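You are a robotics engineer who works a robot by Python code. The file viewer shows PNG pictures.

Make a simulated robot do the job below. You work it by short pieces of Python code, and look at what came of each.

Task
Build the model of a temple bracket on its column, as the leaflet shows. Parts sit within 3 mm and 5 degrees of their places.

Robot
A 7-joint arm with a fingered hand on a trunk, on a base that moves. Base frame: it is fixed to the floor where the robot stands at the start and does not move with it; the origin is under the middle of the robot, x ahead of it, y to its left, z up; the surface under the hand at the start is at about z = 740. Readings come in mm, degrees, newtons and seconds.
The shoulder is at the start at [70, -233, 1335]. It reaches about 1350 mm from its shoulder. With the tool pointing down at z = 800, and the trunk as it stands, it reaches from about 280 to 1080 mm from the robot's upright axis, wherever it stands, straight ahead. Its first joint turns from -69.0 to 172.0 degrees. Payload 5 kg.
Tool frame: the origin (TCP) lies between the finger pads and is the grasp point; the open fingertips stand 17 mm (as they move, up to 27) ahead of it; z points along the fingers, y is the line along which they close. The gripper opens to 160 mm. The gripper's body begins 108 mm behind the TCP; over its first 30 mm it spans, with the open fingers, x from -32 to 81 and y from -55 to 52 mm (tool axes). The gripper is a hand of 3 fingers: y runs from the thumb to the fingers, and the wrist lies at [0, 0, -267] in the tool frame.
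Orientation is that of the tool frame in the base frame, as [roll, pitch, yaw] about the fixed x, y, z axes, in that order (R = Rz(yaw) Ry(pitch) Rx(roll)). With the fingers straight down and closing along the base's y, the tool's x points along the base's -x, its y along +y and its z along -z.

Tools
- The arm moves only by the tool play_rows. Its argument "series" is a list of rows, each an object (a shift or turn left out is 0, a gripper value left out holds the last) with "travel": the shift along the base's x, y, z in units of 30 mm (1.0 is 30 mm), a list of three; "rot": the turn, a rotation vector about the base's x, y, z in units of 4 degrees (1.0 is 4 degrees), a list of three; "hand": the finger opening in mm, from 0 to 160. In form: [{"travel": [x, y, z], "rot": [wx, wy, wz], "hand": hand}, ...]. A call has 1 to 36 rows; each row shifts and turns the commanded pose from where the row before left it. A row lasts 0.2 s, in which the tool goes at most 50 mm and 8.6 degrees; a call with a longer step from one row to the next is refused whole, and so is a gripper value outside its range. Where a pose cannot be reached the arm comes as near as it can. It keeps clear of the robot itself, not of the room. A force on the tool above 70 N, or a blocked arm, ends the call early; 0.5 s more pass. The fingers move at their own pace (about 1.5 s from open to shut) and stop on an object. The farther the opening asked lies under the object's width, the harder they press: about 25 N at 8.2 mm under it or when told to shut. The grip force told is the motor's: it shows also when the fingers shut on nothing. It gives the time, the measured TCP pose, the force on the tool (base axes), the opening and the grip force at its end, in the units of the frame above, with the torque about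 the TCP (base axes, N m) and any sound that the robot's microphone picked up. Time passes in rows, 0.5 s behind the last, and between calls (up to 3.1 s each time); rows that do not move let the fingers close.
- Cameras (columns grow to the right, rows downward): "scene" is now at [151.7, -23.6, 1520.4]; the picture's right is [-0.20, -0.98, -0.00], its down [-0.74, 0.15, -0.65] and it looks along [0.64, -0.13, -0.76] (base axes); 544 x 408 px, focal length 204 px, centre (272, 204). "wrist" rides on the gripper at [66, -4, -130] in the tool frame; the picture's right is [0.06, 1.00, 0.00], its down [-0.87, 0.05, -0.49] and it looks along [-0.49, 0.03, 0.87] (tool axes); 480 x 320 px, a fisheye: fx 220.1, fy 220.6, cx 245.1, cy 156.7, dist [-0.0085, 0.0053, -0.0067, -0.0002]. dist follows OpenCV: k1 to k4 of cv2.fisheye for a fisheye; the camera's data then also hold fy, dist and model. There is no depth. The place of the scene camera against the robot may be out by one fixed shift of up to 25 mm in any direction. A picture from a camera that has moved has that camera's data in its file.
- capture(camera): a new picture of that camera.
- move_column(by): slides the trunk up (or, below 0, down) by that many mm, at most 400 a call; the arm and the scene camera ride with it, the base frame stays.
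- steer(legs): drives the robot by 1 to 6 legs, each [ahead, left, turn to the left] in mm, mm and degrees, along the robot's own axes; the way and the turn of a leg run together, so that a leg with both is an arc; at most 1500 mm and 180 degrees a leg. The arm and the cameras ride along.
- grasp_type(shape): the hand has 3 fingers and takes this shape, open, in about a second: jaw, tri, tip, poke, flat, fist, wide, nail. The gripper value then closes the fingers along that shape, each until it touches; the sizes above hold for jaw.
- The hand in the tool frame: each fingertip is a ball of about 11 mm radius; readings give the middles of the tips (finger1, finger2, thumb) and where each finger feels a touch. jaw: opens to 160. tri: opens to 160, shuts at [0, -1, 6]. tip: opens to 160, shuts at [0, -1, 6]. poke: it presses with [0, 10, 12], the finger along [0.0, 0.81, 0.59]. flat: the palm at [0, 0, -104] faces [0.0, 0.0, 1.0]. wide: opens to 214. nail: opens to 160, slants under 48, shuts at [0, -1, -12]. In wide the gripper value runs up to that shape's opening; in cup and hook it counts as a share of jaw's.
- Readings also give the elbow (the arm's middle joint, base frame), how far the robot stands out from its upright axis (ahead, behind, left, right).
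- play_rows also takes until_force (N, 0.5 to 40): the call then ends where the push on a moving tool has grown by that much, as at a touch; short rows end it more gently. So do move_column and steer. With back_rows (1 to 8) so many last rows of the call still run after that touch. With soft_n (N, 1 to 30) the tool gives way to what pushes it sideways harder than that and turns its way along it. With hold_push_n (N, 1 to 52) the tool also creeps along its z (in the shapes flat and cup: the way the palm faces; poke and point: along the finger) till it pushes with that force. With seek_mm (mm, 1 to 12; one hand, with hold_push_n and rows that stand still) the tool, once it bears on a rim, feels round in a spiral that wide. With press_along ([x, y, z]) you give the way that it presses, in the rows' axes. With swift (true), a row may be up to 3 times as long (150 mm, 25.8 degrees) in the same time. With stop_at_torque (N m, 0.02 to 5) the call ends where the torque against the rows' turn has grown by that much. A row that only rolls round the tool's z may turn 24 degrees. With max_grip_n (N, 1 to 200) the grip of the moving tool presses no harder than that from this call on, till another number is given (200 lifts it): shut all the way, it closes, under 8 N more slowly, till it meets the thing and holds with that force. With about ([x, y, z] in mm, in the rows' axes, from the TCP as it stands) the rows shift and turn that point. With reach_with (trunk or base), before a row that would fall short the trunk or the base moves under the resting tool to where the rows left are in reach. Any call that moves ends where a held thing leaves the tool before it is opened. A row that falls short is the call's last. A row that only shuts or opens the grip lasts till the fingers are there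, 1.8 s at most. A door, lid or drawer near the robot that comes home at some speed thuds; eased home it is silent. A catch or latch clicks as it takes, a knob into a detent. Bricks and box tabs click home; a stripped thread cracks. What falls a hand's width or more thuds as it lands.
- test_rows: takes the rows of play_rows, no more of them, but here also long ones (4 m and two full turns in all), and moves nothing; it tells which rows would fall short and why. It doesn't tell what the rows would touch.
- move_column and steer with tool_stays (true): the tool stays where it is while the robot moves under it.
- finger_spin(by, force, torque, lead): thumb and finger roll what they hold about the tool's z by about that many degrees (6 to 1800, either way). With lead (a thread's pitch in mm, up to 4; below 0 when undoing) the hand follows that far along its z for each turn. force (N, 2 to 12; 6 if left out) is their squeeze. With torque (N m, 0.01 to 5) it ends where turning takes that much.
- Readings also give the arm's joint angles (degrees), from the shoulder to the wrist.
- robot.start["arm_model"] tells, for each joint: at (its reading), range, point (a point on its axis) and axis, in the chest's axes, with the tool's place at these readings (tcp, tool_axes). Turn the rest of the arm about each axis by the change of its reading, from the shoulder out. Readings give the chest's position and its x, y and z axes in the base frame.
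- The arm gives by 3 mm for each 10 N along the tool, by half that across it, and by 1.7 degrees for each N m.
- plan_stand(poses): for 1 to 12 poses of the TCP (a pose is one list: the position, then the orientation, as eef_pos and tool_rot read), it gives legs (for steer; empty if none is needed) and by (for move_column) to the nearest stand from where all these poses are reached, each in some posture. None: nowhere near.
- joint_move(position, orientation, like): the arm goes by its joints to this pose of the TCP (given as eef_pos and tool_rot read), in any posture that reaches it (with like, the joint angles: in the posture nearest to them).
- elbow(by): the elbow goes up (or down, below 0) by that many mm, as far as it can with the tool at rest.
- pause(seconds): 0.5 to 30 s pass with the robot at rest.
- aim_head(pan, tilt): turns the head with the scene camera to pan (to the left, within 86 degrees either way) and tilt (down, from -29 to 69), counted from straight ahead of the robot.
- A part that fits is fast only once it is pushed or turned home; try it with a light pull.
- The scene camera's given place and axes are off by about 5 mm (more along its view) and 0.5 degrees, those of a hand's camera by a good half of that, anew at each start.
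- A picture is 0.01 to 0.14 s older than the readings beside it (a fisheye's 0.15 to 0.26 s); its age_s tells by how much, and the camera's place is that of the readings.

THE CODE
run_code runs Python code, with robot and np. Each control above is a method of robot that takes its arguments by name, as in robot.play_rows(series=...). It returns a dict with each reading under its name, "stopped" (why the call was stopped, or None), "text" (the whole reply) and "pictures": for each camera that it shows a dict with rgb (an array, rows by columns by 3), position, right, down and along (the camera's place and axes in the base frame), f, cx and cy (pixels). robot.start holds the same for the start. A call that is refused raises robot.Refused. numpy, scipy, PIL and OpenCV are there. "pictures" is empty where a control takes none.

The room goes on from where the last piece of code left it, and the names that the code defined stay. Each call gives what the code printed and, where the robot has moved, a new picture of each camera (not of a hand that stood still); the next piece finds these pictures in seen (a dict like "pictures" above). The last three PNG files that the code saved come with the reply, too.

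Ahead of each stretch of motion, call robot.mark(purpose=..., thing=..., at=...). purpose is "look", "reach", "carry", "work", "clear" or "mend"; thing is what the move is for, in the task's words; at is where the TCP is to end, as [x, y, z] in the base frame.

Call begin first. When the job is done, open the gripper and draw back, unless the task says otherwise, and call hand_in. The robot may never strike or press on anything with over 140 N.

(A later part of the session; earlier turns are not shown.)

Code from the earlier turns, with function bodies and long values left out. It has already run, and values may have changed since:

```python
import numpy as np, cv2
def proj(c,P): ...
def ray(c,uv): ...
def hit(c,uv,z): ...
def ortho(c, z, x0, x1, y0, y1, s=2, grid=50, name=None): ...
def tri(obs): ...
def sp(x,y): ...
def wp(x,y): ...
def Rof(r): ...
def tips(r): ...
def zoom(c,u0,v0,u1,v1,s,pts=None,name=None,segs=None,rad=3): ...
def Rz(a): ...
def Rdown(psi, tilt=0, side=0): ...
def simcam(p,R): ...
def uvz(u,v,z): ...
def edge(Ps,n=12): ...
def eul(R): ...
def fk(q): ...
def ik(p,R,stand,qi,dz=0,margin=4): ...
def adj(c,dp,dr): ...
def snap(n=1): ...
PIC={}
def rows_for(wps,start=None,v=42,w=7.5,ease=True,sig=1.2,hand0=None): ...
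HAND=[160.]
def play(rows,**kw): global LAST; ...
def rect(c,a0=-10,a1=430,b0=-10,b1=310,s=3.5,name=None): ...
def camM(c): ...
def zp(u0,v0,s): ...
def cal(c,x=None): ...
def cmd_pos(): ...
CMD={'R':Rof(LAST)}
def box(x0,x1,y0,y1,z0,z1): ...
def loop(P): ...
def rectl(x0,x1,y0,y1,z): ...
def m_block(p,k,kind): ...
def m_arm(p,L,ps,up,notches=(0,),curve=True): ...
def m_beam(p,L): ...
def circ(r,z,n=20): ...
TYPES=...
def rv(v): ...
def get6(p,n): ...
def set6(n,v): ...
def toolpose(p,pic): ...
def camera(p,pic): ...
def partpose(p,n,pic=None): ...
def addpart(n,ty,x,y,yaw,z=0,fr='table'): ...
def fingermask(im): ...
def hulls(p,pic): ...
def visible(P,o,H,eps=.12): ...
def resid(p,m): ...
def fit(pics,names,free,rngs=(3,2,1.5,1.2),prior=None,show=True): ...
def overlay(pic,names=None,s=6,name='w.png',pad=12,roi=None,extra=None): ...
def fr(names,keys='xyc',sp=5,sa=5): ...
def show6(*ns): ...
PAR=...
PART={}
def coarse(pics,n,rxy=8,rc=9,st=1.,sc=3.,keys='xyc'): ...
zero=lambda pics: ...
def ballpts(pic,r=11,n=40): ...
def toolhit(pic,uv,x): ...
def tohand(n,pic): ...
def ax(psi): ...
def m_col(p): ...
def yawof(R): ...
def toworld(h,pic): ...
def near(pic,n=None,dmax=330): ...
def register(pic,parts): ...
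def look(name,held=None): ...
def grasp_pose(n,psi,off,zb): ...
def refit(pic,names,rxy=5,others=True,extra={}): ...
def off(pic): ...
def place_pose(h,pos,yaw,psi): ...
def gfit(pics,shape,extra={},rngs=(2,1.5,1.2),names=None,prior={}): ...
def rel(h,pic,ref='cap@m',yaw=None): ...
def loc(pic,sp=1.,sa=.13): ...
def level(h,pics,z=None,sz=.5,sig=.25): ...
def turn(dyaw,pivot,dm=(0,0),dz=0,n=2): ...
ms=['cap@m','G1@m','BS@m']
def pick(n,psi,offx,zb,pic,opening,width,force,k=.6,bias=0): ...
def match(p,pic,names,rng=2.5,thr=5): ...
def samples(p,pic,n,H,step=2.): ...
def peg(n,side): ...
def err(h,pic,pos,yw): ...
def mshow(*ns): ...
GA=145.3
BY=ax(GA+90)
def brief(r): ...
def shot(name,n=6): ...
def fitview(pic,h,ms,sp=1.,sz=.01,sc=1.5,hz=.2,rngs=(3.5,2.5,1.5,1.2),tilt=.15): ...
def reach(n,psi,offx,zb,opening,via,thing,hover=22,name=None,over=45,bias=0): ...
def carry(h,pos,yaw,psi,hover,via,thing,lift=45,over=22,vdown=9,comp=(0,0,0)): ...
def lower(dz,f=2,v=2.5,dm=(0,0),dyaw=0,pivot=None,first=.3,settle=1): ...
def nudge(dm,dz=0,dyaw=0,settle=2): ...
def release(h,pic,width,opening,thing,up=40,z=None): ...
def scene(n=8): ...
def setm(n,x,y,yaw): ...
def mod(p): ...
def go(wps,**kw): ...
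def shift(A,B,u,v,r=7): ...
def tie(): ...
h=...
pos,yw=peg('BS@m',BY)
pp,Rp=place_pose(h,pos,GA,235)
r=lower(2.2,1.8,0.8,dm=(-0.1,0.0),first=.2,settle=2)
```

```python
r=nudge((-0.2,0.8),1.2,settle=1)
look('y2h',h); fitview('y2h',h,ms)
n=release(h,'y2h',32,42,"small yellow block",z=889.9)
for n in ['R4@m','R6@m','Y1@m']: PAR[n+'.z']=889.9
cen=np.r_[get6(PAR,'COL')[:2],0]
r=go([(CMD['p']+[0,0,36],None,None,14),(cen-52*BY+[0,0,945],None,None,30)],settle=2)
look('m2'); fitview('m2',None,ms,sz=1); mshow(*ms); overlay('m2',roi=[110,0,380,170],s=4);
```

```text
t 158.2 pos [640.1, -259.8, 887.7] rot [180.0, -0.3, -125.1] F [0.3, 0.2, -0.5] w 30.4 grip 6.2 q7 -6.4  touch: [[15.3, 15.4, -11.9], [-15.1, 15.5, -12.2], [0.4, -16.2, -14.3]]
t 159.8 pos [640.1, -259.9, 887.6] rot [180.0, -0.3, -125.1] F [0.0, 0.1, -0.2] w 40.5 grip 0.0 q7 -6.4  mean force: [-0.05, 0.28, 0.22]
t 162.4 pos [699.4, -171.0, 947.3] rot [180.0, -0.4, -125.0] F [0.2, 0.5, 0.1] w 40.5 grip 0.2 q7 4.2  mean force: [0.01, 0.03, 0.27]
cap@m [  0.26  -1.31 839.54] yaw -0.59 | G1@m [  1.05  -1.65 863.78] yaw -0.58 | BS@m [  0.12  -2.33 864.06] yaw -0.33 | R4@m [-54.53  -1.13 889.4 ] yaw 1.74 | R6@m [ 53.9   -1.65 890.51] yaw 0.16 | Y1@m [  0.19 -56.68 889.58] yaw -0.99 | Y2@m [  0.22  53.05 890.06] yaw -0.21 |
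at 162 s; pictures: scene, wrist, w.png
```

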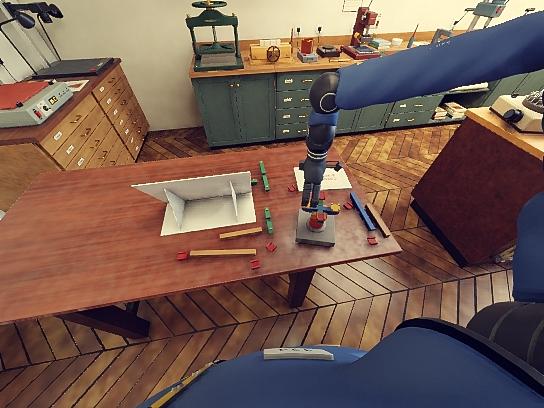

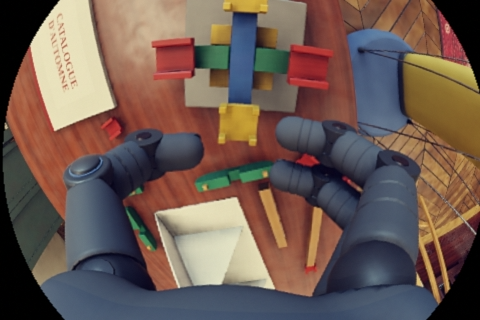

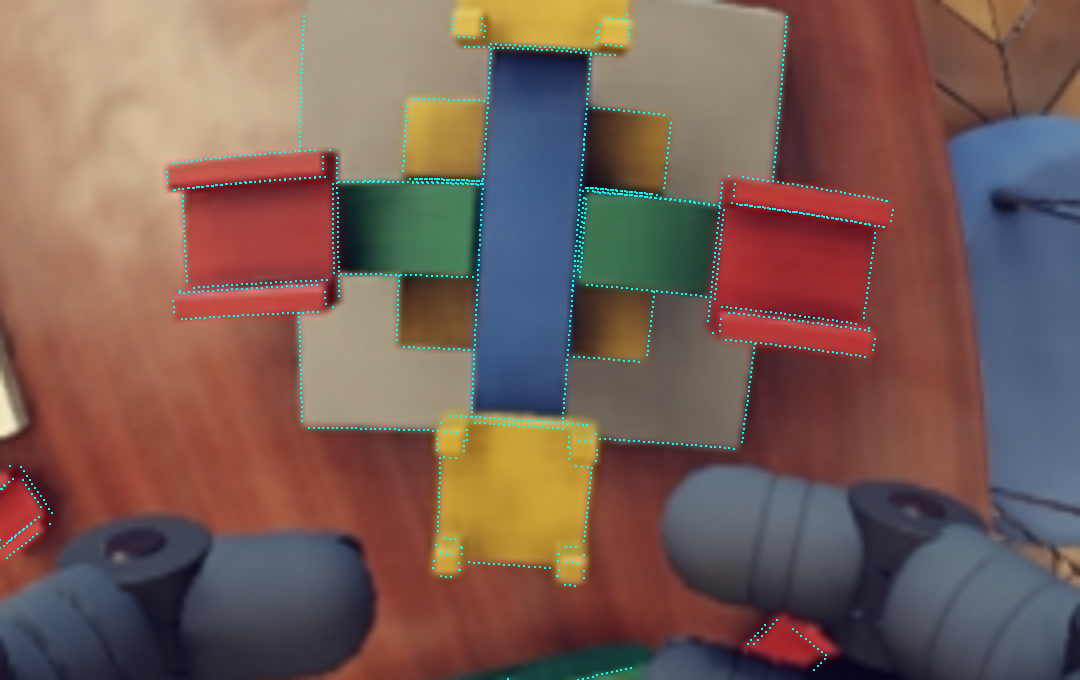

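```python
for n in ['R4@m','R6@m','Y1@m','Y2@m']: PAR[n+'.z']=889.9
PAR['G1@m.z']=PAR['BS@m.z']=864.3; PAR['cap@m.z']=840
robot.mark(purpose="reach",thing="long green arm",at=grasp_pose('LG',345,29,20.5)[0].round().tolist())
LAST=robot.grasp_type(shape='jaw'); HAND[0]=160.
pic=reach('LG',345,29,20.5,34,[((800,-190,940),Rdown(275),110),((960,-170,885),Rdown(325),50)],"long green arm")
if pic: overlay(pic,roi=[110,0,380,220],s=3)
```

```text
t 167.7 pos [1052.5, -143.5, 788.9] rot [-179.9, -0.2, -15.2] F [0.3, -0.6, -1.2] w 34.0 grip 0.0 q7 -126.1 
fit n 373 med|r| 0.23
LG refit by [ 0.55  0.02  0.    0.    0.   -0.15] off [-0.47 -0.09 -0.41] [ 0.09 -0.32  0.04]
at 168 s; pictures: scene, wrist, w.png
```

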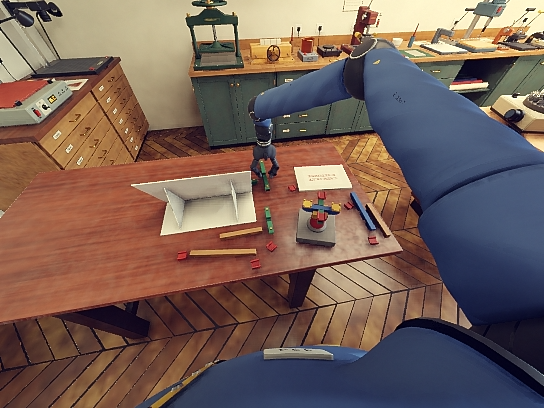

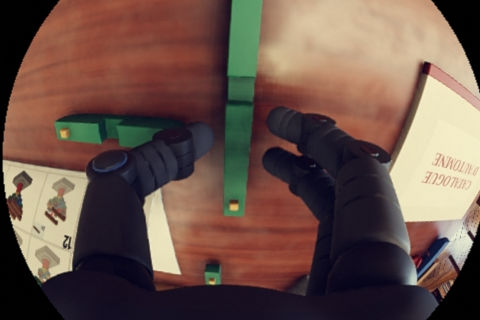

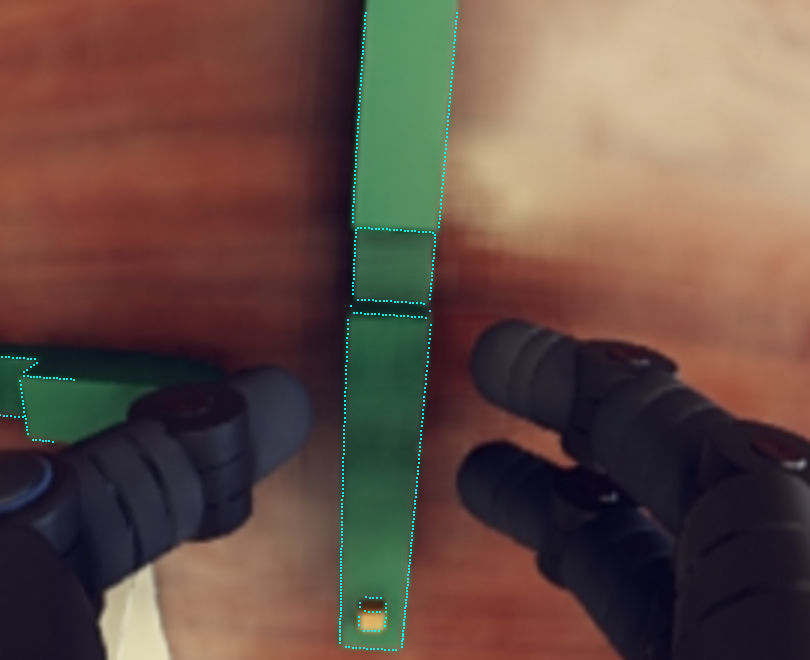

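```python
h=pick('LG',345,29.5,20.5,pic,28,20,20,k=.7)
ZB=889.9; Z3=ZB+10.5
def midline(a,b):
    ta=partpose(PAR,a)[0]; tb=partpose(PAR,b)[0]; d=tb-ta; return (ta+tb)/2,np.degrees(np.arctan2(d[1],d[0]))
pos,yw=midline('R4@m','R6@m'); m_=mod(pos); pos=cen+Rz(GA)@np.array([0.1,m_[1],Z3]); print(m_,yw-GA)
r=carry(h,pos,yw,325,11.5,[((950,-165,915),Rdown(338),None),((830,-185,965),Rdown(330),None)],"long green arm",lift=45,over=24)
if r and not r['stopped']:
    look('lgc',h); fitview('lgc',h,ms); show6(h); mshow(*ms); overlay('lgc',roi=[110,0,380,250],s=4)
```

```text
t 168.9 pos [1051.1, -143.9, 766.7] rot [-179.9, -0.2, -15.2] F [0.7, 0.3, -0.4] w 27.1 grip 0.0 q7 -126.4 
t 170.2 pos [1051.2, -143.9, 766.8] rot [-179.9, -0.2, -15.2] F [-1.0, -0.5, 0.1] w 16.5 grip 19.7 q7 -126.3  mean force: [0.15, -0.27, 0.08] touch: [[15.5, 10.1, 6.0], [-14.8, 9.7, 5.7], [-0.2, -10.4, 3.8]]
moved by grip [-0.44 -1.19  0.    0.    0.    0.63] off [-0.5 -0.8 -1.2]
LG@h [ 29.23  -0.15 -25.49   0.02   0.28   0.41]
[ -0.31335287  -1.39048069 889.9       ] -0.2723522654527244
t 174.4 pos [647.0, -196.7, 937.5] rot [-179.8, -0.1, -35.2] F [-1.1, -0.3, -0.5] w 16.9 grip 20.1 q7 -86.6  touch: [[14.4, 11.0, 6.7], [-14.3, 9.9, 6.0], [0.1, -9.4, 3.9]]
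LG@h [ 29.16  -0.16 -25.46  -0.01   0.15   0.14]
cap@m [ -0.71  -0.13 840.  ] yaw -0.34 | G1@m [  1.05  -1.65 864.3 ] yaw -0.58 | BS@m [ -0.24  -2.33 864.3 ] yaw -0.2 | R4@m [-54.47  -4.05 889.9 ] yaw 0.75 | R6@m [ 54.12  -0.88 889.9 ] yaw 0.23 | Y1@m [ -0.1  -57.44 889.9 ] yaw -1.06 | Y2@m [ -0.03  51.74 889.9 ] yaw -0.4 |
at 174 s; pictures: scene, wrist, w.png
```

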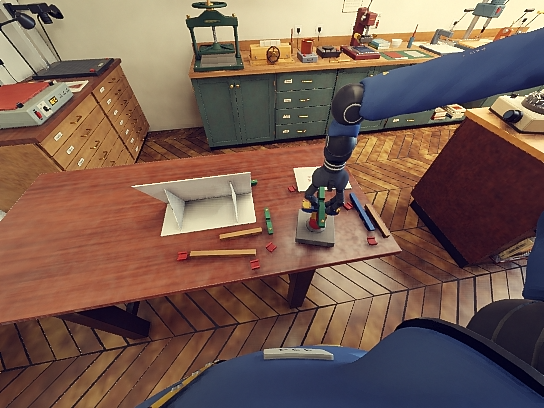

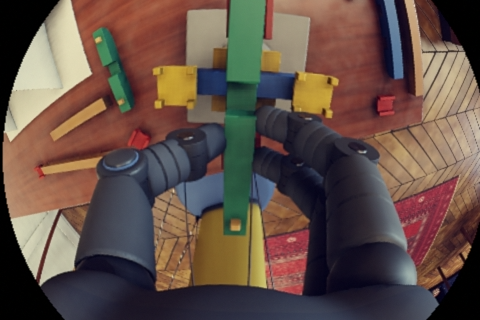

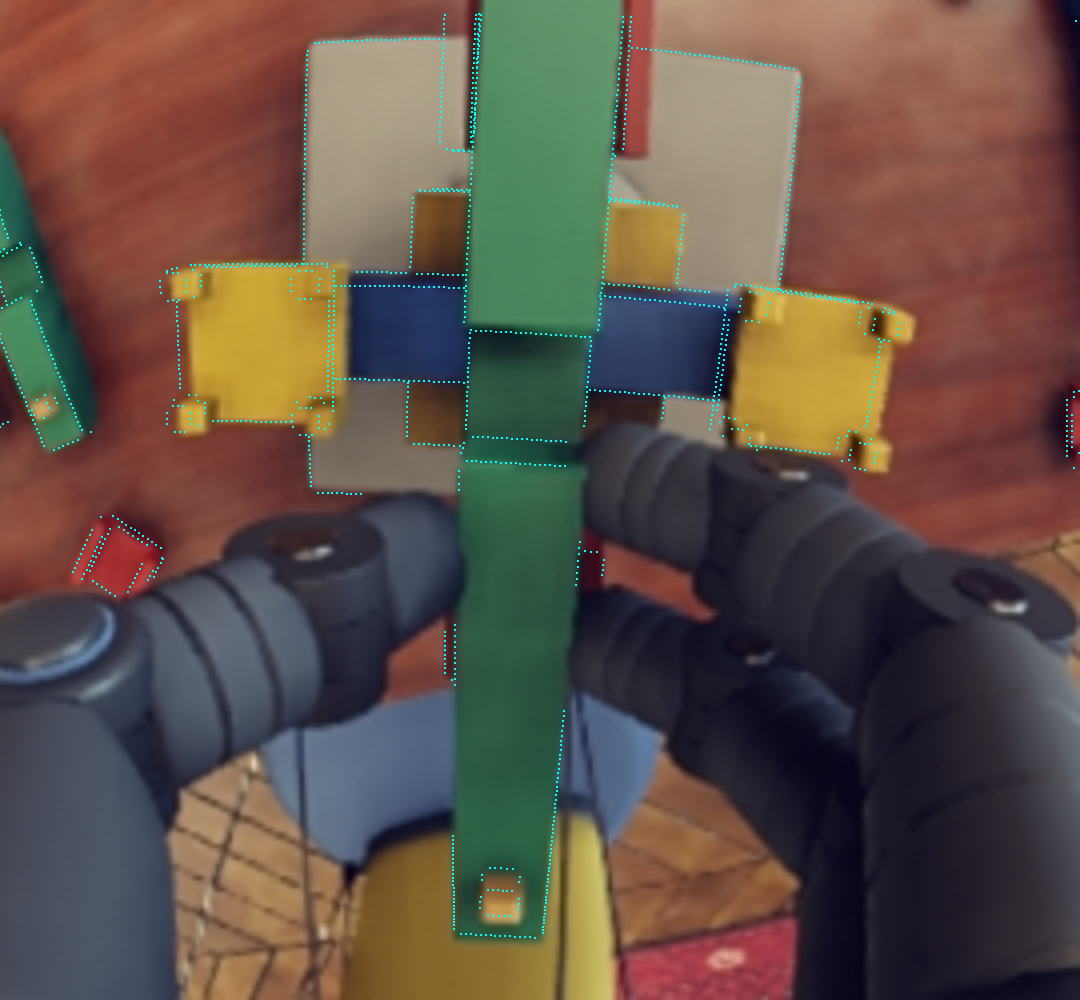

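```python
def groupfit(pic,ms,rxy=3,rc=2.,st=.5,sc=.5):
    H=hulls(PAR,pic); c=camera(PAR,pic); P=[];N=[]
    for n in ms:
        if n not in PIC[pic]['parts']: continue
        s=samples(PAR,pic,n,H,2.)
        if s is None: continue
        E=np.array(TYPES[PART[n][0]][0](PAR)[0],float); t,R=partpose(PAR,n); P.append((E[s[0],0]+(E[s[0],1]-E[s[0],0])*s[1][:,None])@R.T+t); N.append(np.stack([-s[3][:,1],s[3][:,0]],1))
    P=np.vstack(P); nr=np.vstack(N); im=cv2.GaussianBlur(PIC[pic]['rgb'].astype(np.float32),(0,0),.6)
    gx=cv2.Sobel(im,cv2.CV_32F,1,0)/8; gy=cv2.Sobel(im,cv2.CV_32F,0,1)/8
    g=np.arange(-rxy,rxy+.01,st); DX=np.array([[a,b,0] for a in g for b in g]); best=(-1,)
    for dc in np.arange(-rc,rc+.01,sc):
        uv=proj(c,((P-cen)@Rz(dc).T+cen)[None]+DX[:,None]).astype(np.float32)
        a=cv2.remap(gx,uv[...,0],uv[...,1],1)*nr[None,:,0,None]+cv2.remap(gy,uv[...,0],uv[...,1],1)*nr[None,:,1,None]
        tot=np.sqrt(np.linalg.norm(a,axis=-1)).sum(1); i=tot.argmax()
        if tot[i]>best[0]: best=(tot[i],DX[i],dc)
    for n in ms:
        d=get6(PAR,n); d[:3]=Rz(best[2])@(d[:3]-cen)+cen+best[1]; d[5]+=best[2]; set6(n,d)
    print('group',(Rz(GA).T@best[1]).round(1)[:2],best[2])
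for n,v in {'cap@m':(0,0,-.5),'G1@m':(0,0,-.4),'BS@m':(0,0,-.3),'R4@m':(-54.5,.35,1.7),'R6@m':(53.9,-.15,.2),'Y1@m':(0.1,-54.6,-.9),'Y2@m':(0.1,54.3,-.2)}.items(): setm(n,*v)
PIC['lgc']['mask'][172:,150:218]=True; PIC['lgc']['mask'][172:,255:330]=True
groupfit('lgc',ms); fitview('lgc',h,ms,sp=.6,sc=.8,rngs=(1.8,1.5,1.2)); tie(); show6(h); mshow(*ms)
def hshow(h,pic):
    t,R=partpose(PAR,h,pic); print('held',mod(t).round(2),'yaw',round((yawof(R)-GA+45)%90-45,2),'tilt',np.degrees((Rz(GA).T@R[:,2])[:2]).round(2),'off',(Rz(GA).T@off(pic)[0]).round(1))
hshow(h,'lgc'); overlay('lgc',roi=[140,0,350,180],s=6);
```

```text
group [-0.4 -0.3] 0.0
LG@h [ 29.2   -0.16 -25.46  -0.01   0.12   0.13]
cap@m [ -0.75  -0.31 840.  ] yaw -0.36 | G1@m [ -0.3   -0.28 864.3 ] yaw -0.4 | BS@m [ -0.3   -0.28 864.3 ] yaw -0.17 | R4@m [-54.6   -0.28 889.9 ] yaw 1.73 | R6@m [ 53.54  -1.04 889.9 ] yaw 0.21 | Y1@m [ -0.13 -54.91 889.9 ] yaw -0.82 | Y2@m [ -0.14  54.27 889.9 ] yaw -0.17 | 
held [  0.25  -2.35 912.26] yaw -0.31 tilt [0.14 0.15] off [ 0.2 -0.8  0.2]
at 174 s; pictures: w.png
```

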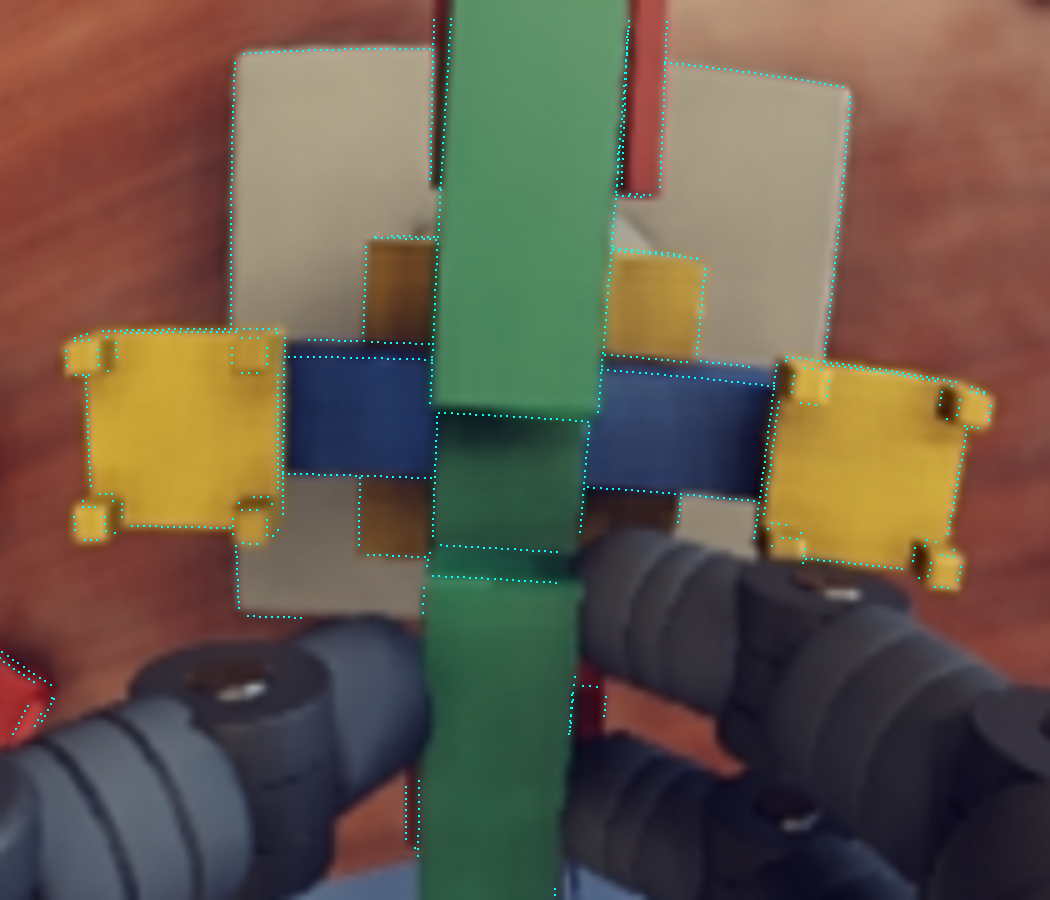

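```python
r=nudge((-0.4,1.9),-2.2)
look('lgd',h); PIC['lgd']['mask'][172:,150:218]=True; PIC['lgd']['mask'][172:,255:330]=True
loc('lgd'); fitview('lgd',h,ms,sp=.4,sc=.6,rngs=(1.8,1.5,1.2)); tie(); mshow(*ms); hshow(h,'lgd'); overlay('lgd',roi=[200,0,290,180],s=5);
```

```text
t 175.1 pos [645.2, -197.4, 937.2] rot [-179.8, -0.1, -35.2] F [0.3, 0.4, 0.0] w 17.0 grip 19.7 q7 -86.7  mean force: [0.11, -0.27, -0.69] touch: [[14.8, 10.3, 5.7], [-15.7, 10.3, 5.3], [-0.1, -10.9, 4.3]]
cap@m [ -0.76  -0.33 840.  ] yaw -0.45 | G1@m [ -0.24  -0.28 864.3 ] yaw -0.4 | BS@m [ -0.24  -0.28 864.3 ] yaw -0.04 | R4@m [-54.42  -0.33 889.9 ] yaw 1.89 | R6@m [ 53.55  -1.13 889.9 ] yaw 0.06 | Y1@m [ -0.1  -55.03 889.9 ] yaw -0.69 | Y2@m [ -0.23  54.18 889.9 ] yaw -0.11 | 
held [  0.64  -0.89 908.95] yaw -0.05 tilt [0.15 0.12] off [ 0.9 -1.2 -0.9]
at 175 s; pictures: scene, wrist, w.png
```

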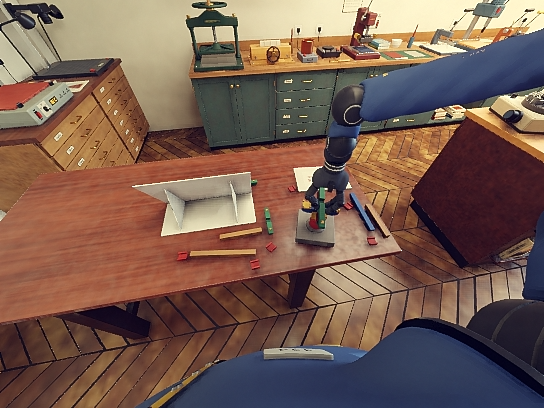

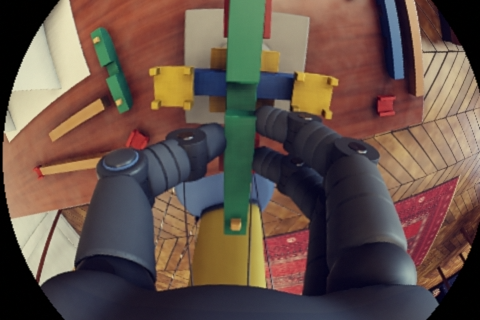

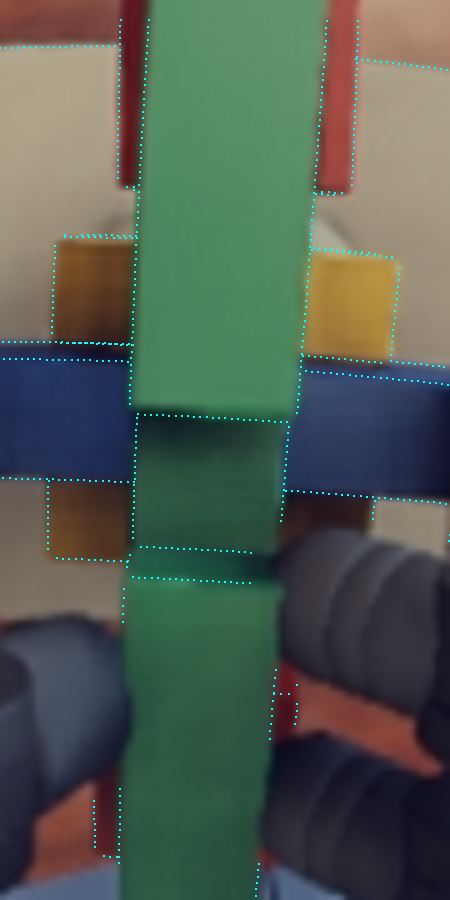

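```python
r=lower(9.5,2.2,1.8,dm=(-0.7,0.35),first=.1)
def view(name,h,mask=None,group=True,**kw):
    look(name,h)
    if mask:
        for u0,v0,u1,v1 in mask: PIC[name]['mask'][v0:v1,u0:u1]=True
    loc(name)
    if group: groupfit(name,ms,2.5,1.5)
    fitview(name,h,ms,**{**dict(sp=.5,sc=.7,rngs=(2,1.5,1.2)),**kw}); tie(); mshow(*[m for m in ms if m in near(name,dmax=420)])
    if h: hshow(h,name)
MK=[(150,172,218,320),(255,172,330,320)]
view('lge',h,MK)
```

```text
t 177.1 pos [647.6, -197.8, 927.7] rot [-179.8, -0.1, -35.2] F [0.5, 0.0, -1.5] w 16.8 grip 20.3 q7 -86.9 stopped in row 8: the force on the tool changed by as much a touch: [[14.5, 10.1, 6.4], [-15.5, 10.1, 6.0], [0.0, -10.3, 3.6]]
   cmd now [ 647.1 -197.8  927.3]
group [0. 0.] 0.0
cap@m [ -0.66  -0.44 840.  ] yaw 0.03 | G1@m [ -0.23  -0.28 864.3 ] yaw -0.4 | BS@m [ -0.23  -0.28 864.3 ] yaw -0.11 | R4@m [-54.24  -0.81 889.9 ] yaw 0.67 | R6@m [ 53.83  -1.34 889.9 ] yaw 0.03 | Y1@m [ -0.12 -54.97 889.9 ] yaw -0.59 | Y2@m [ -0.35  54.26 889.9 ] yaw -0.27 | 
held [  0.03  -0.39 901.78] yaw -0.3 tilt [0.07 0.13] off [ 1.  -1.4 -0.2]
at 177 s; pictures: scene, wrist
```

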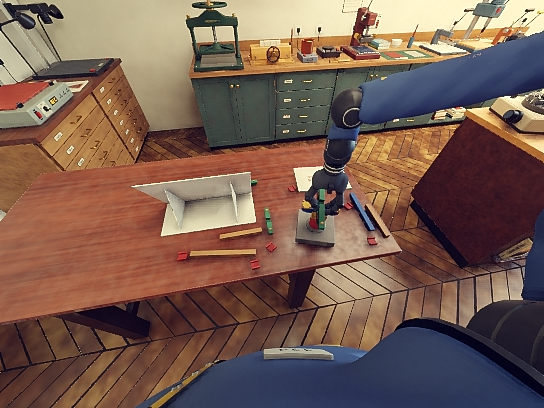

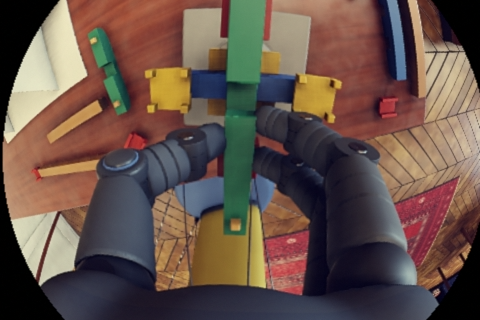

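```python
n=release(h,'lge',20,30,"long green arm",z=901.2)
view('lgf',None,MK,sz=.01)
fit(['lgf'],['LG@m'],fr(['LG@m'],'xyzc',1,1)); mshow('LG@m'); PAR['LG@m.z']=901.2
for n in ['G2','G3']: show6(n)
```

```text
t 178.7 pos [647.6, -197.7, 928.0] rot [-179.8, -0.1, -35.2] F [-0.2, 0.9, 0.1] w 30.2 grip 0.1 q7 -86.9  mean force: [-0.01, 0.18, -0.2]
group [0. 0.] 0.0
cap@m [ -0.51  -0.38 840.  ] yaw 0.03 | G1@m [ -0.18  -0.28 864.3 ] yaw -0.4 | BS@m [ -0.18  -0.28 864.3 ] yaw -0.09 | R4@m [-54.03  -0.73 889.9 ] yaw 0.28 | R6@m [ 54.04  -1.35 889.9 ] yaw -0.06 | Y1@m [ -0.06 -54.96 889.9 ] yaw -0.48 | Y2@m [ -0.28  54.31 889.9 ] yaw -0.24 | LG@m [  0.28  -0.92 901.2 ] yaw -0.14 | 
fit n 254 med|r| 0.25
LG@m [  0.24  -0.92 901.41] yaw -0.13 | 
G2 [792.1  -44.52   0.     0.     0.   -16.14]
G3 [1073.06  -29.37    0.      0.      0.     71.75]
at 179 s; pictures: scene, wrist
```

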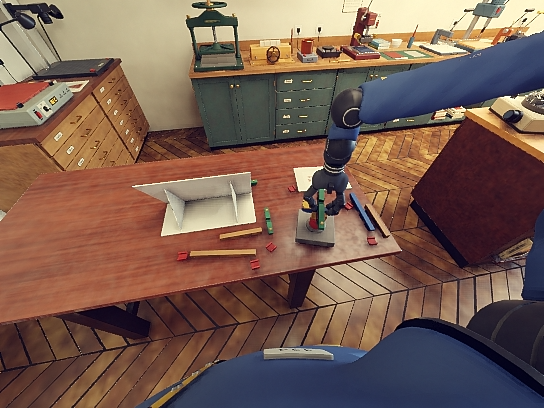

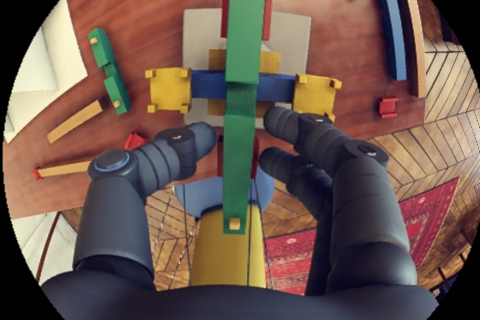

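```python
pic=reach('G2',344,29.5,20.5,27,[(CMD['p']+[0,0,38],None,None,16),((700,-110,955),Rdown(335),None)],"short green arm",bias=1)
if pic:
    refit(pic,['G2','W1'],2); show6('G2','W1'); t,R=partpose(PAR,'G2'); tw,Rw=partpose(PAR,'W1'); print(R.T@(tw-90.1*Rw[:,0]-t),LAST['fingertips']); overlay(pic,roi=[110,0,380,220],s=3)
```

```text
t 181.8 pos [763.5, -38.1, 789.2] rot [-179.5, -0.2, -16.2] F [0.2, -1.1, 0.5] w 28.1 grip 0.0 q7 -98.2 
fit n 777 med|r| 0.15
G2 refit by [ 0.23 -0.56  0.    0.    0.    0.09] off [-0.24  0.45  0.19] [ 0.55 -0.36  0.03]
fit n 781 med|r| 0.14
G2 [792.45 -45.06   0.     0.     0.   -16.02]
W1 [781.34  91.16   0.     0.     0.    76.33]
[-44.58551131  37.83971773   0.        ] [[15.0, 25.4, 5.8], [-15.4, 25.8, 5.4], [0.8, -26.3, 4.9]]
at 182 s; pictures: scene, wrist, w.png
```

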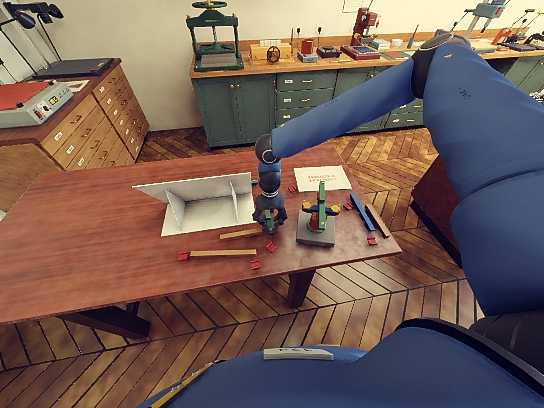

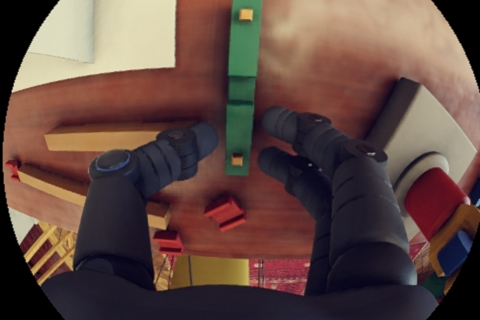

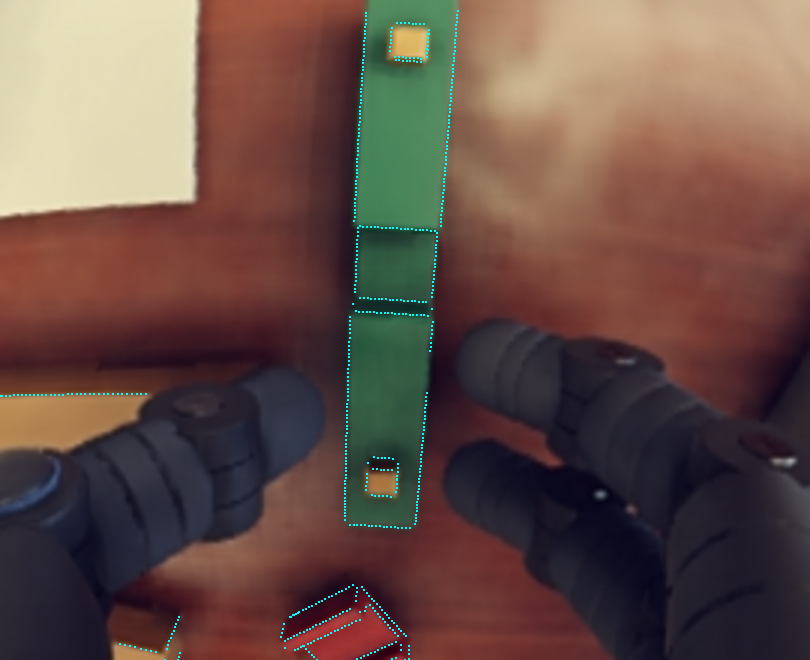

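```python
CMD['R']=CMD['R']@rv([0.2,0.27,0])
h=pick('G2',344,30.5,21,pic,27,20,18,k=.7,bias=.7)
Z3=901.2
lg=mod(partpose(PAR,'LG@m')[0]); y1=mod(partpose(PAR,'Y1@m')[0])
r=carry(h,cen+Rz(GA)@np.array([lg[0],y1[1],Z3]),GA-.3,325,11,[((745,-65,900),Rdown(335),None),((715,-105,960),Rdown(327),None)],"short green arm",lift=45,over=26)
if r and not r['stopped']:
    view('g2c',h,[(150,180,330,320)]); show6(h); overlay('g2c',roi=[150,0,400,200],s=5)
```

```text
t 183.2 pos [762.2, -36.7, 768.3] rot [-180.0, 0.1, -16.2] F [-0.8, 0.1, -0.3] w 28.1 grip 0.1 q7 -98.7 
t 184.1 pos [762.2, -36.7, 768.3] rot [-180.0, 0.1, -16.2] F [0.5, 0.7, -0.2] w 14.9 grip 18.0 q7 -98.7  mean force: [0.09, -0.03, 0.07] touch: [[15.7, 9.7, 5.5], [-15.0, 11.0, 6.5], [0.8, -9.1, 4.7]]
moved by grip [-0.07  0.15  0.    0.    0.    0.8 ] off [-0.1  1.  -0.7]
G2@h [ 30.48   0.61 -26.09  -0.24   0.2    0.9 ]
t 187.3 pos [675.7, -151.7, 937.9] rot [179.9, 0.3, -35.7] F [0.2, 0.0, -0.9] w 14.9 grip 17.8 q7 -81.5  touch: [[15.2, 9.7, 6.0], [-15.3, 11.0, 6.3], [0.0, -9.1, 4.9]]
group [0. 0.] 0.0
cap@m [ -0.87   0.52 840.  ] yaw 0.64 | G1@m [ -0.05  -0.12 864.3 ] yaw -0.1 | BS@m [ -0.05  -0.12 864.3 ] yaw -0.31 | R4@m [-53.65  -0.31 889.9 ] yaw -0.19 | R6@m [ 54.51  -0.97 889.9 ] yaw -0.06 | Y1@m [  0.13 -54.28 889.9 ] yaw -0.36 | Y2@m [  0.08  54.44 889.9 ] yaw -0.32 | LG@m [  0.47  -0.11 901.2 ] yaw -0.1 | 
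held [  1.54 -54.37 910.51] yaw 0.6 tilt [-0.18 -0.18] off [ 0.4 -0.6 -1.6]
G2@h [ 30.53   0.06 -26.14   0.02   0.03   1.5 ]
at 187 s; pictures: scene, wrist, w.png
```

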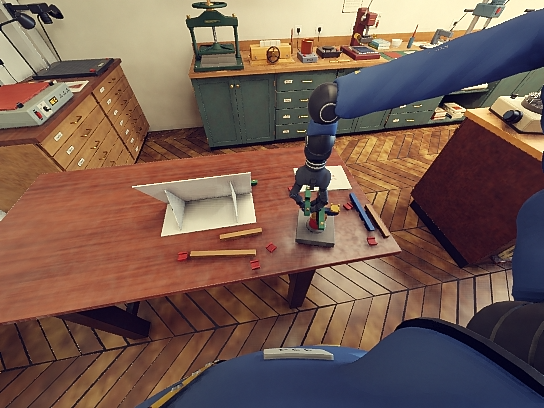

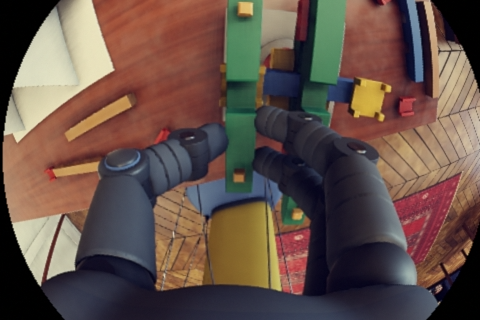

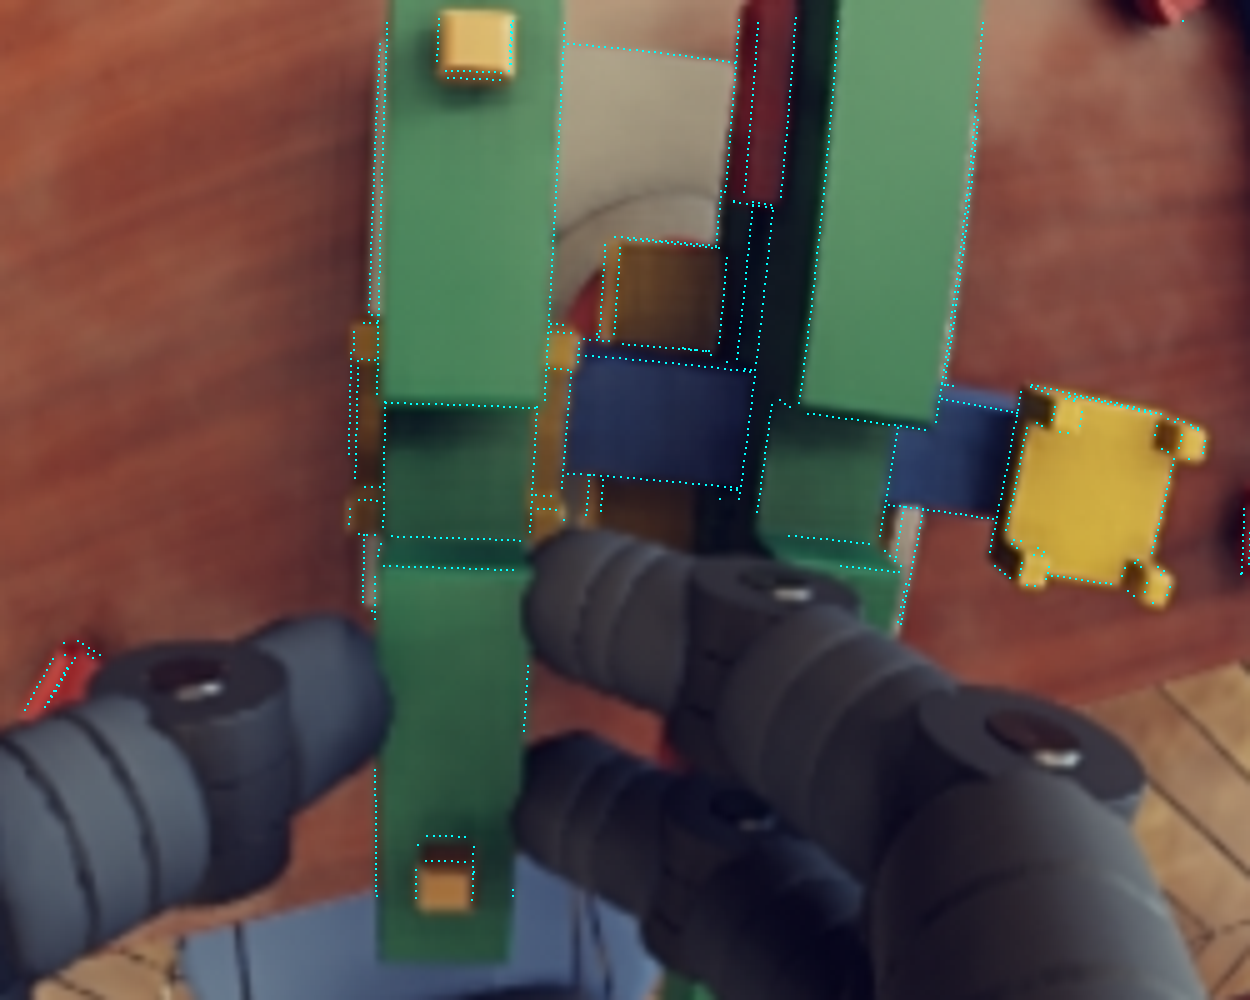

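```python
def adjust(h,pic,dm,dyaw=0,dz=0,settle=2):
    c=partpose(PAR,h,pic)[0]; a=CMD['p']-c; a[2]=0
    return go([(CMD['p']+Rz(dyaw)@a-a+Rz(GA)@np.r_[dm,dz],Rz(dyaw)@CMD['R'],None,10)],ease=False,settle=settle)
r=adjust(h,'g2c',(-1.2,0.05),-0.85,0.)
view('g2d',h,[(150,195,330,320)],group=False)
```

```text
t 188.1 pos [677.7, -151.5, 938.0] rot [-179.9, 0.3, -36.6] F [0.3, 0.1, 0.0] w 14.9 grip 18.8 q7 -81.0  mean force: [0.09, -0.34, -0.03] touch: [[14.6, 9.7, 6.4], [-14.5, 10.6, 7.2], [0.2, -8.3, 5.2]]
cap@m [ -0.67   0.08 840.  ] yaw 0.15 | G1@m [  0.19  -0.11 864.3 ] yaw -0.09 | BS@m [  0.19  -0.11 864.3 ] yaw -0.03 | R4@m [-53.81  -0.3  889.9 ] yaw -0.73 | R6@m [ 54.51  -0.97 889.9 ] yaw -0.06 | Y1@m [ -0.  -54.2 889.9] yaw -0.23 | Y2@m [  0.13  54.46 889.9 ] yaw -0.29 | LG@m [ -0.14   0.04 901.2 ] yaw -0.05 | 
held [  0.55 -54.22 909.54] yaw -0.22 tilt [-0.26 -0.05] off [ 0.5 -0.5 -2.5]
at 188 s; pictures: scene, wrist
```

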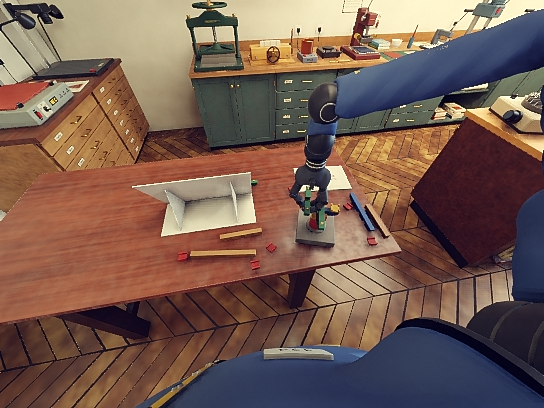

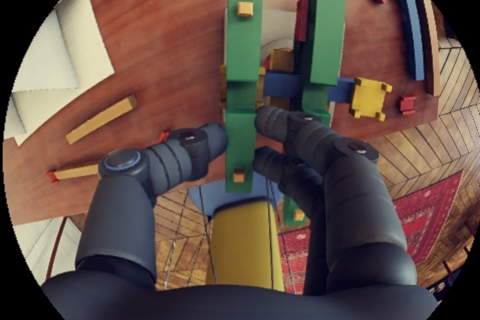

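```python
print(CMD['p'])
r=lower(9.3,1.6,1.6,dm=(-0.3,0),first=.5,settle=2)
view('g2e',h,[(150,195,330,320)],group=False); overlay('g2e',roi=[190,0,400,200],s=5);
```

```text
[ 677.22303402 -151.09524675  938.28764683]
t 190.1 pos [676.4, -151.9, 930.2] rot [-179.9, 0.3, -36.6] F [0.3, -0.3, -0.5] w 15.4 grip 17.4 q7 -81.0  mean force: [-0.05, -0.55, -0.3] touch: [[15.1, 10.0, 6.2], [-14.4, 10.9, 6.4], [0.3, -9.1, 5.4]]
cap@m [ -0.63   0.11 840.  ] yaw -0.15 | G1@m [  0.27   0.   864.3 ] yaw -0.2 | BS@m [  0.27   0.   864.3 ] yaw 0.0 | R4@m [-53.74  -0.13 889.9 ] yaw -0.73 | R6@m [ 54.51  -0.97 889.9 ] yaw -0.06 | Y1@m [ -0.21 -54.5  889.9 ] yaw -0.22 | Y2@m [  0.35  54.43 889.9 ] yaw -0.37 | LG@m [ -0.44   0.2  901.2 ] yaw 0.02 | 
held [  0.22 -54.38 902.41] yaw 0.03 tilt [-0.3  -0.07] off [ 0.3 -0.4 -0.4]
at 190 s; pictures: scene, wrist, w.png
```

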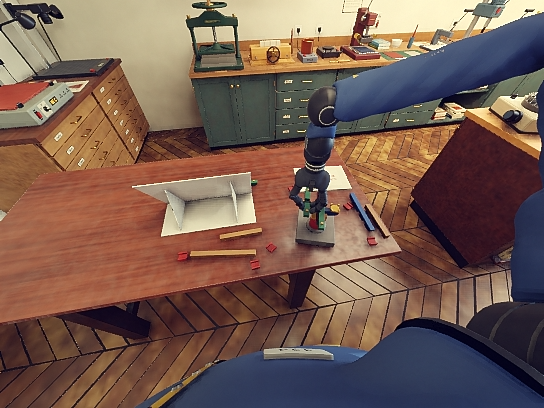

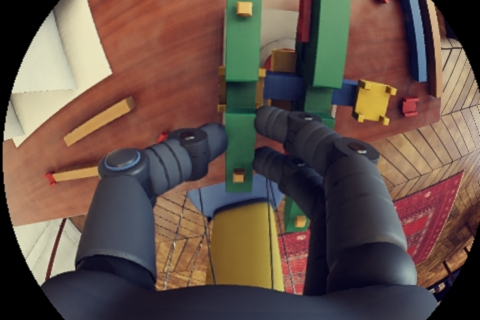

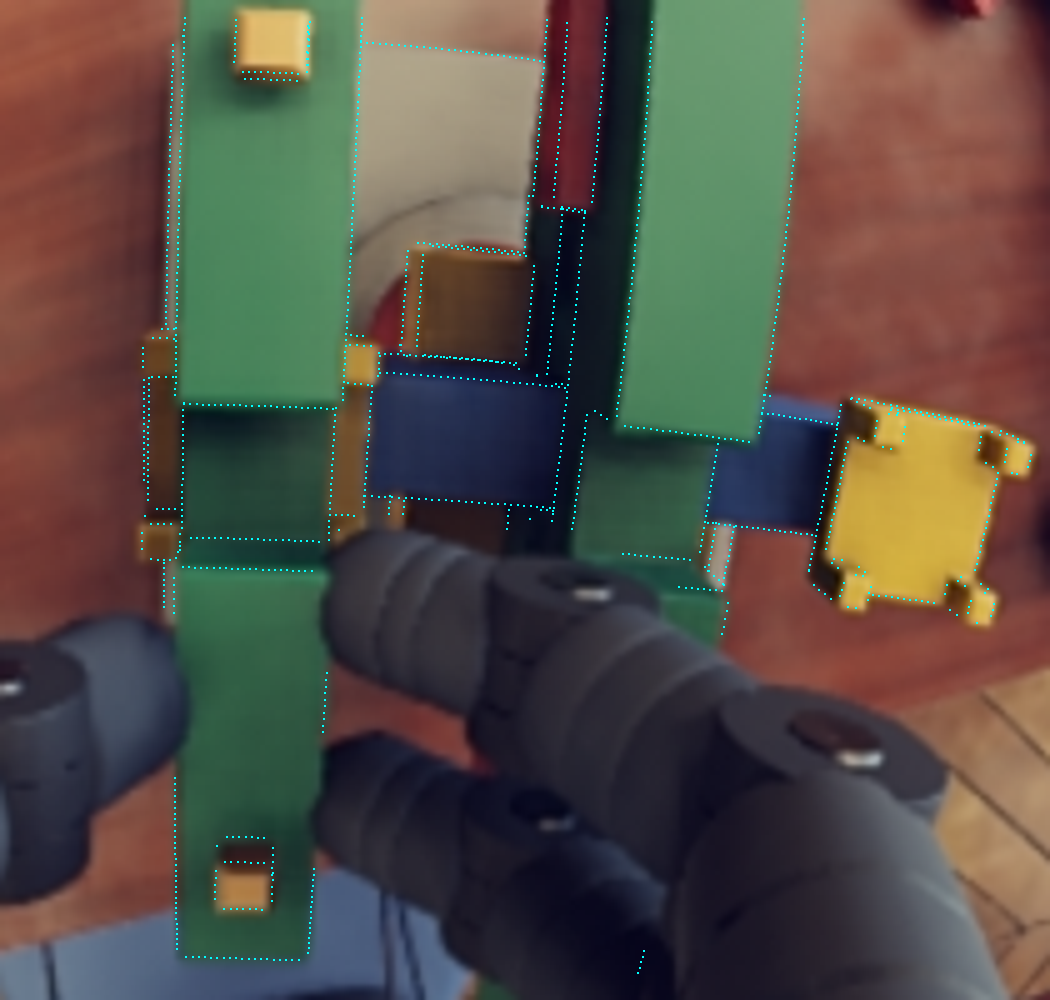

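```python
r=nudge((-0.1,0.3),-0.6,settle=1)
n=release(h,'g2e',20,28,"short green arm",z=901.2)
view('g2f',None,[(150,195,330,320)],group=False)
fit(['g2f'],['G2@m'],fr(['G2@m'],'xyzc',1,1)); mshow('G2@m'); PAR['G2@m.z']=901.2
```

```text
t 190.8 pos [676.6, -152.1, 929.7] rot [-179.9, 0.3, -36.6] F [0.0, -0.9, 0.2] w 15.4 grip 18.1 q7 -81.1  touch: [[15.3, 10.0, 5.2], [-14.5, 10.7, 5.7], [0.2, -8.3, 4.5]]
t 192.2 pos [676.6, -152.1, 929.7] rot [-179.9, 0.3, -36.5] F [0.1, 0.4, -0.6] w 26.8 grip 0.0 q7 -81.2  mean force: [-0.14, -0.02, 0.34]
cap@m [ -0.65   0.21 840.  ] yaw -0.34 | G1@m [  0.09   0.01 864.3 ] yaw -0.31 | BS@m [  0.09   0.01 864.3 ] yaw -0.14 | R4@m [-53.79   0.03 889.9 ] yaw -0.79 | R6@m [ 54.51  -0.97 889.9 ] yaw -0.06 | Y1@m [ -0.13 -54.5  889.9 ] yaw -0.25 | Y2@m [  0.07  54.22 889.9 ] yaw -0.36 | LG@m [ -0.53   0.3  901.2 ] yaw -0.04 | G2@m [  0.48 -54.75 901.2 ] yaw 0.1 | 
fit n 247 med|r| 0.32
G2@m [  0.25 -54.77 901.93] yaw 0.13 |
at 192 s; pictures: scene, wrist
```

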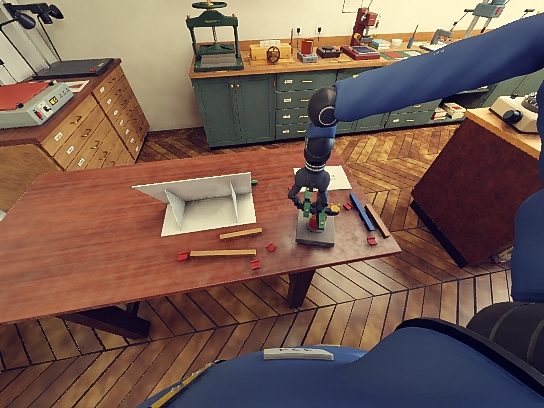

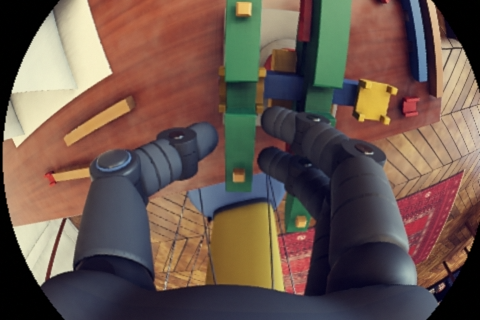

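```python
pic=reach('G3',252,31,21,32,[(CMD['p']+[0,0,40],None,None,16),((850,-150,950),Rdown(298),None),((1010,-95,885),Rdown(266),None)],"short green arm")
if pic: overlay(pic,roi=[110,0,380,220],s=3)
```

```text
t 196.3 pos [1080.8, 0.7, 790.0] rot [179.8, 0.0, -108.1] F [-0.6, -0.3, -0.1] w 30.0 grip 0.1 q7 -34.0 
fit n 243 med|r| 0.33
G3 refit by [-0.17  0.45  0.    0.    0.    0.23] off [-0.79  1.09  0.77] [-0.01  0.08  0.21]
at 196 s; pictures: scene, wrist, w.png
```

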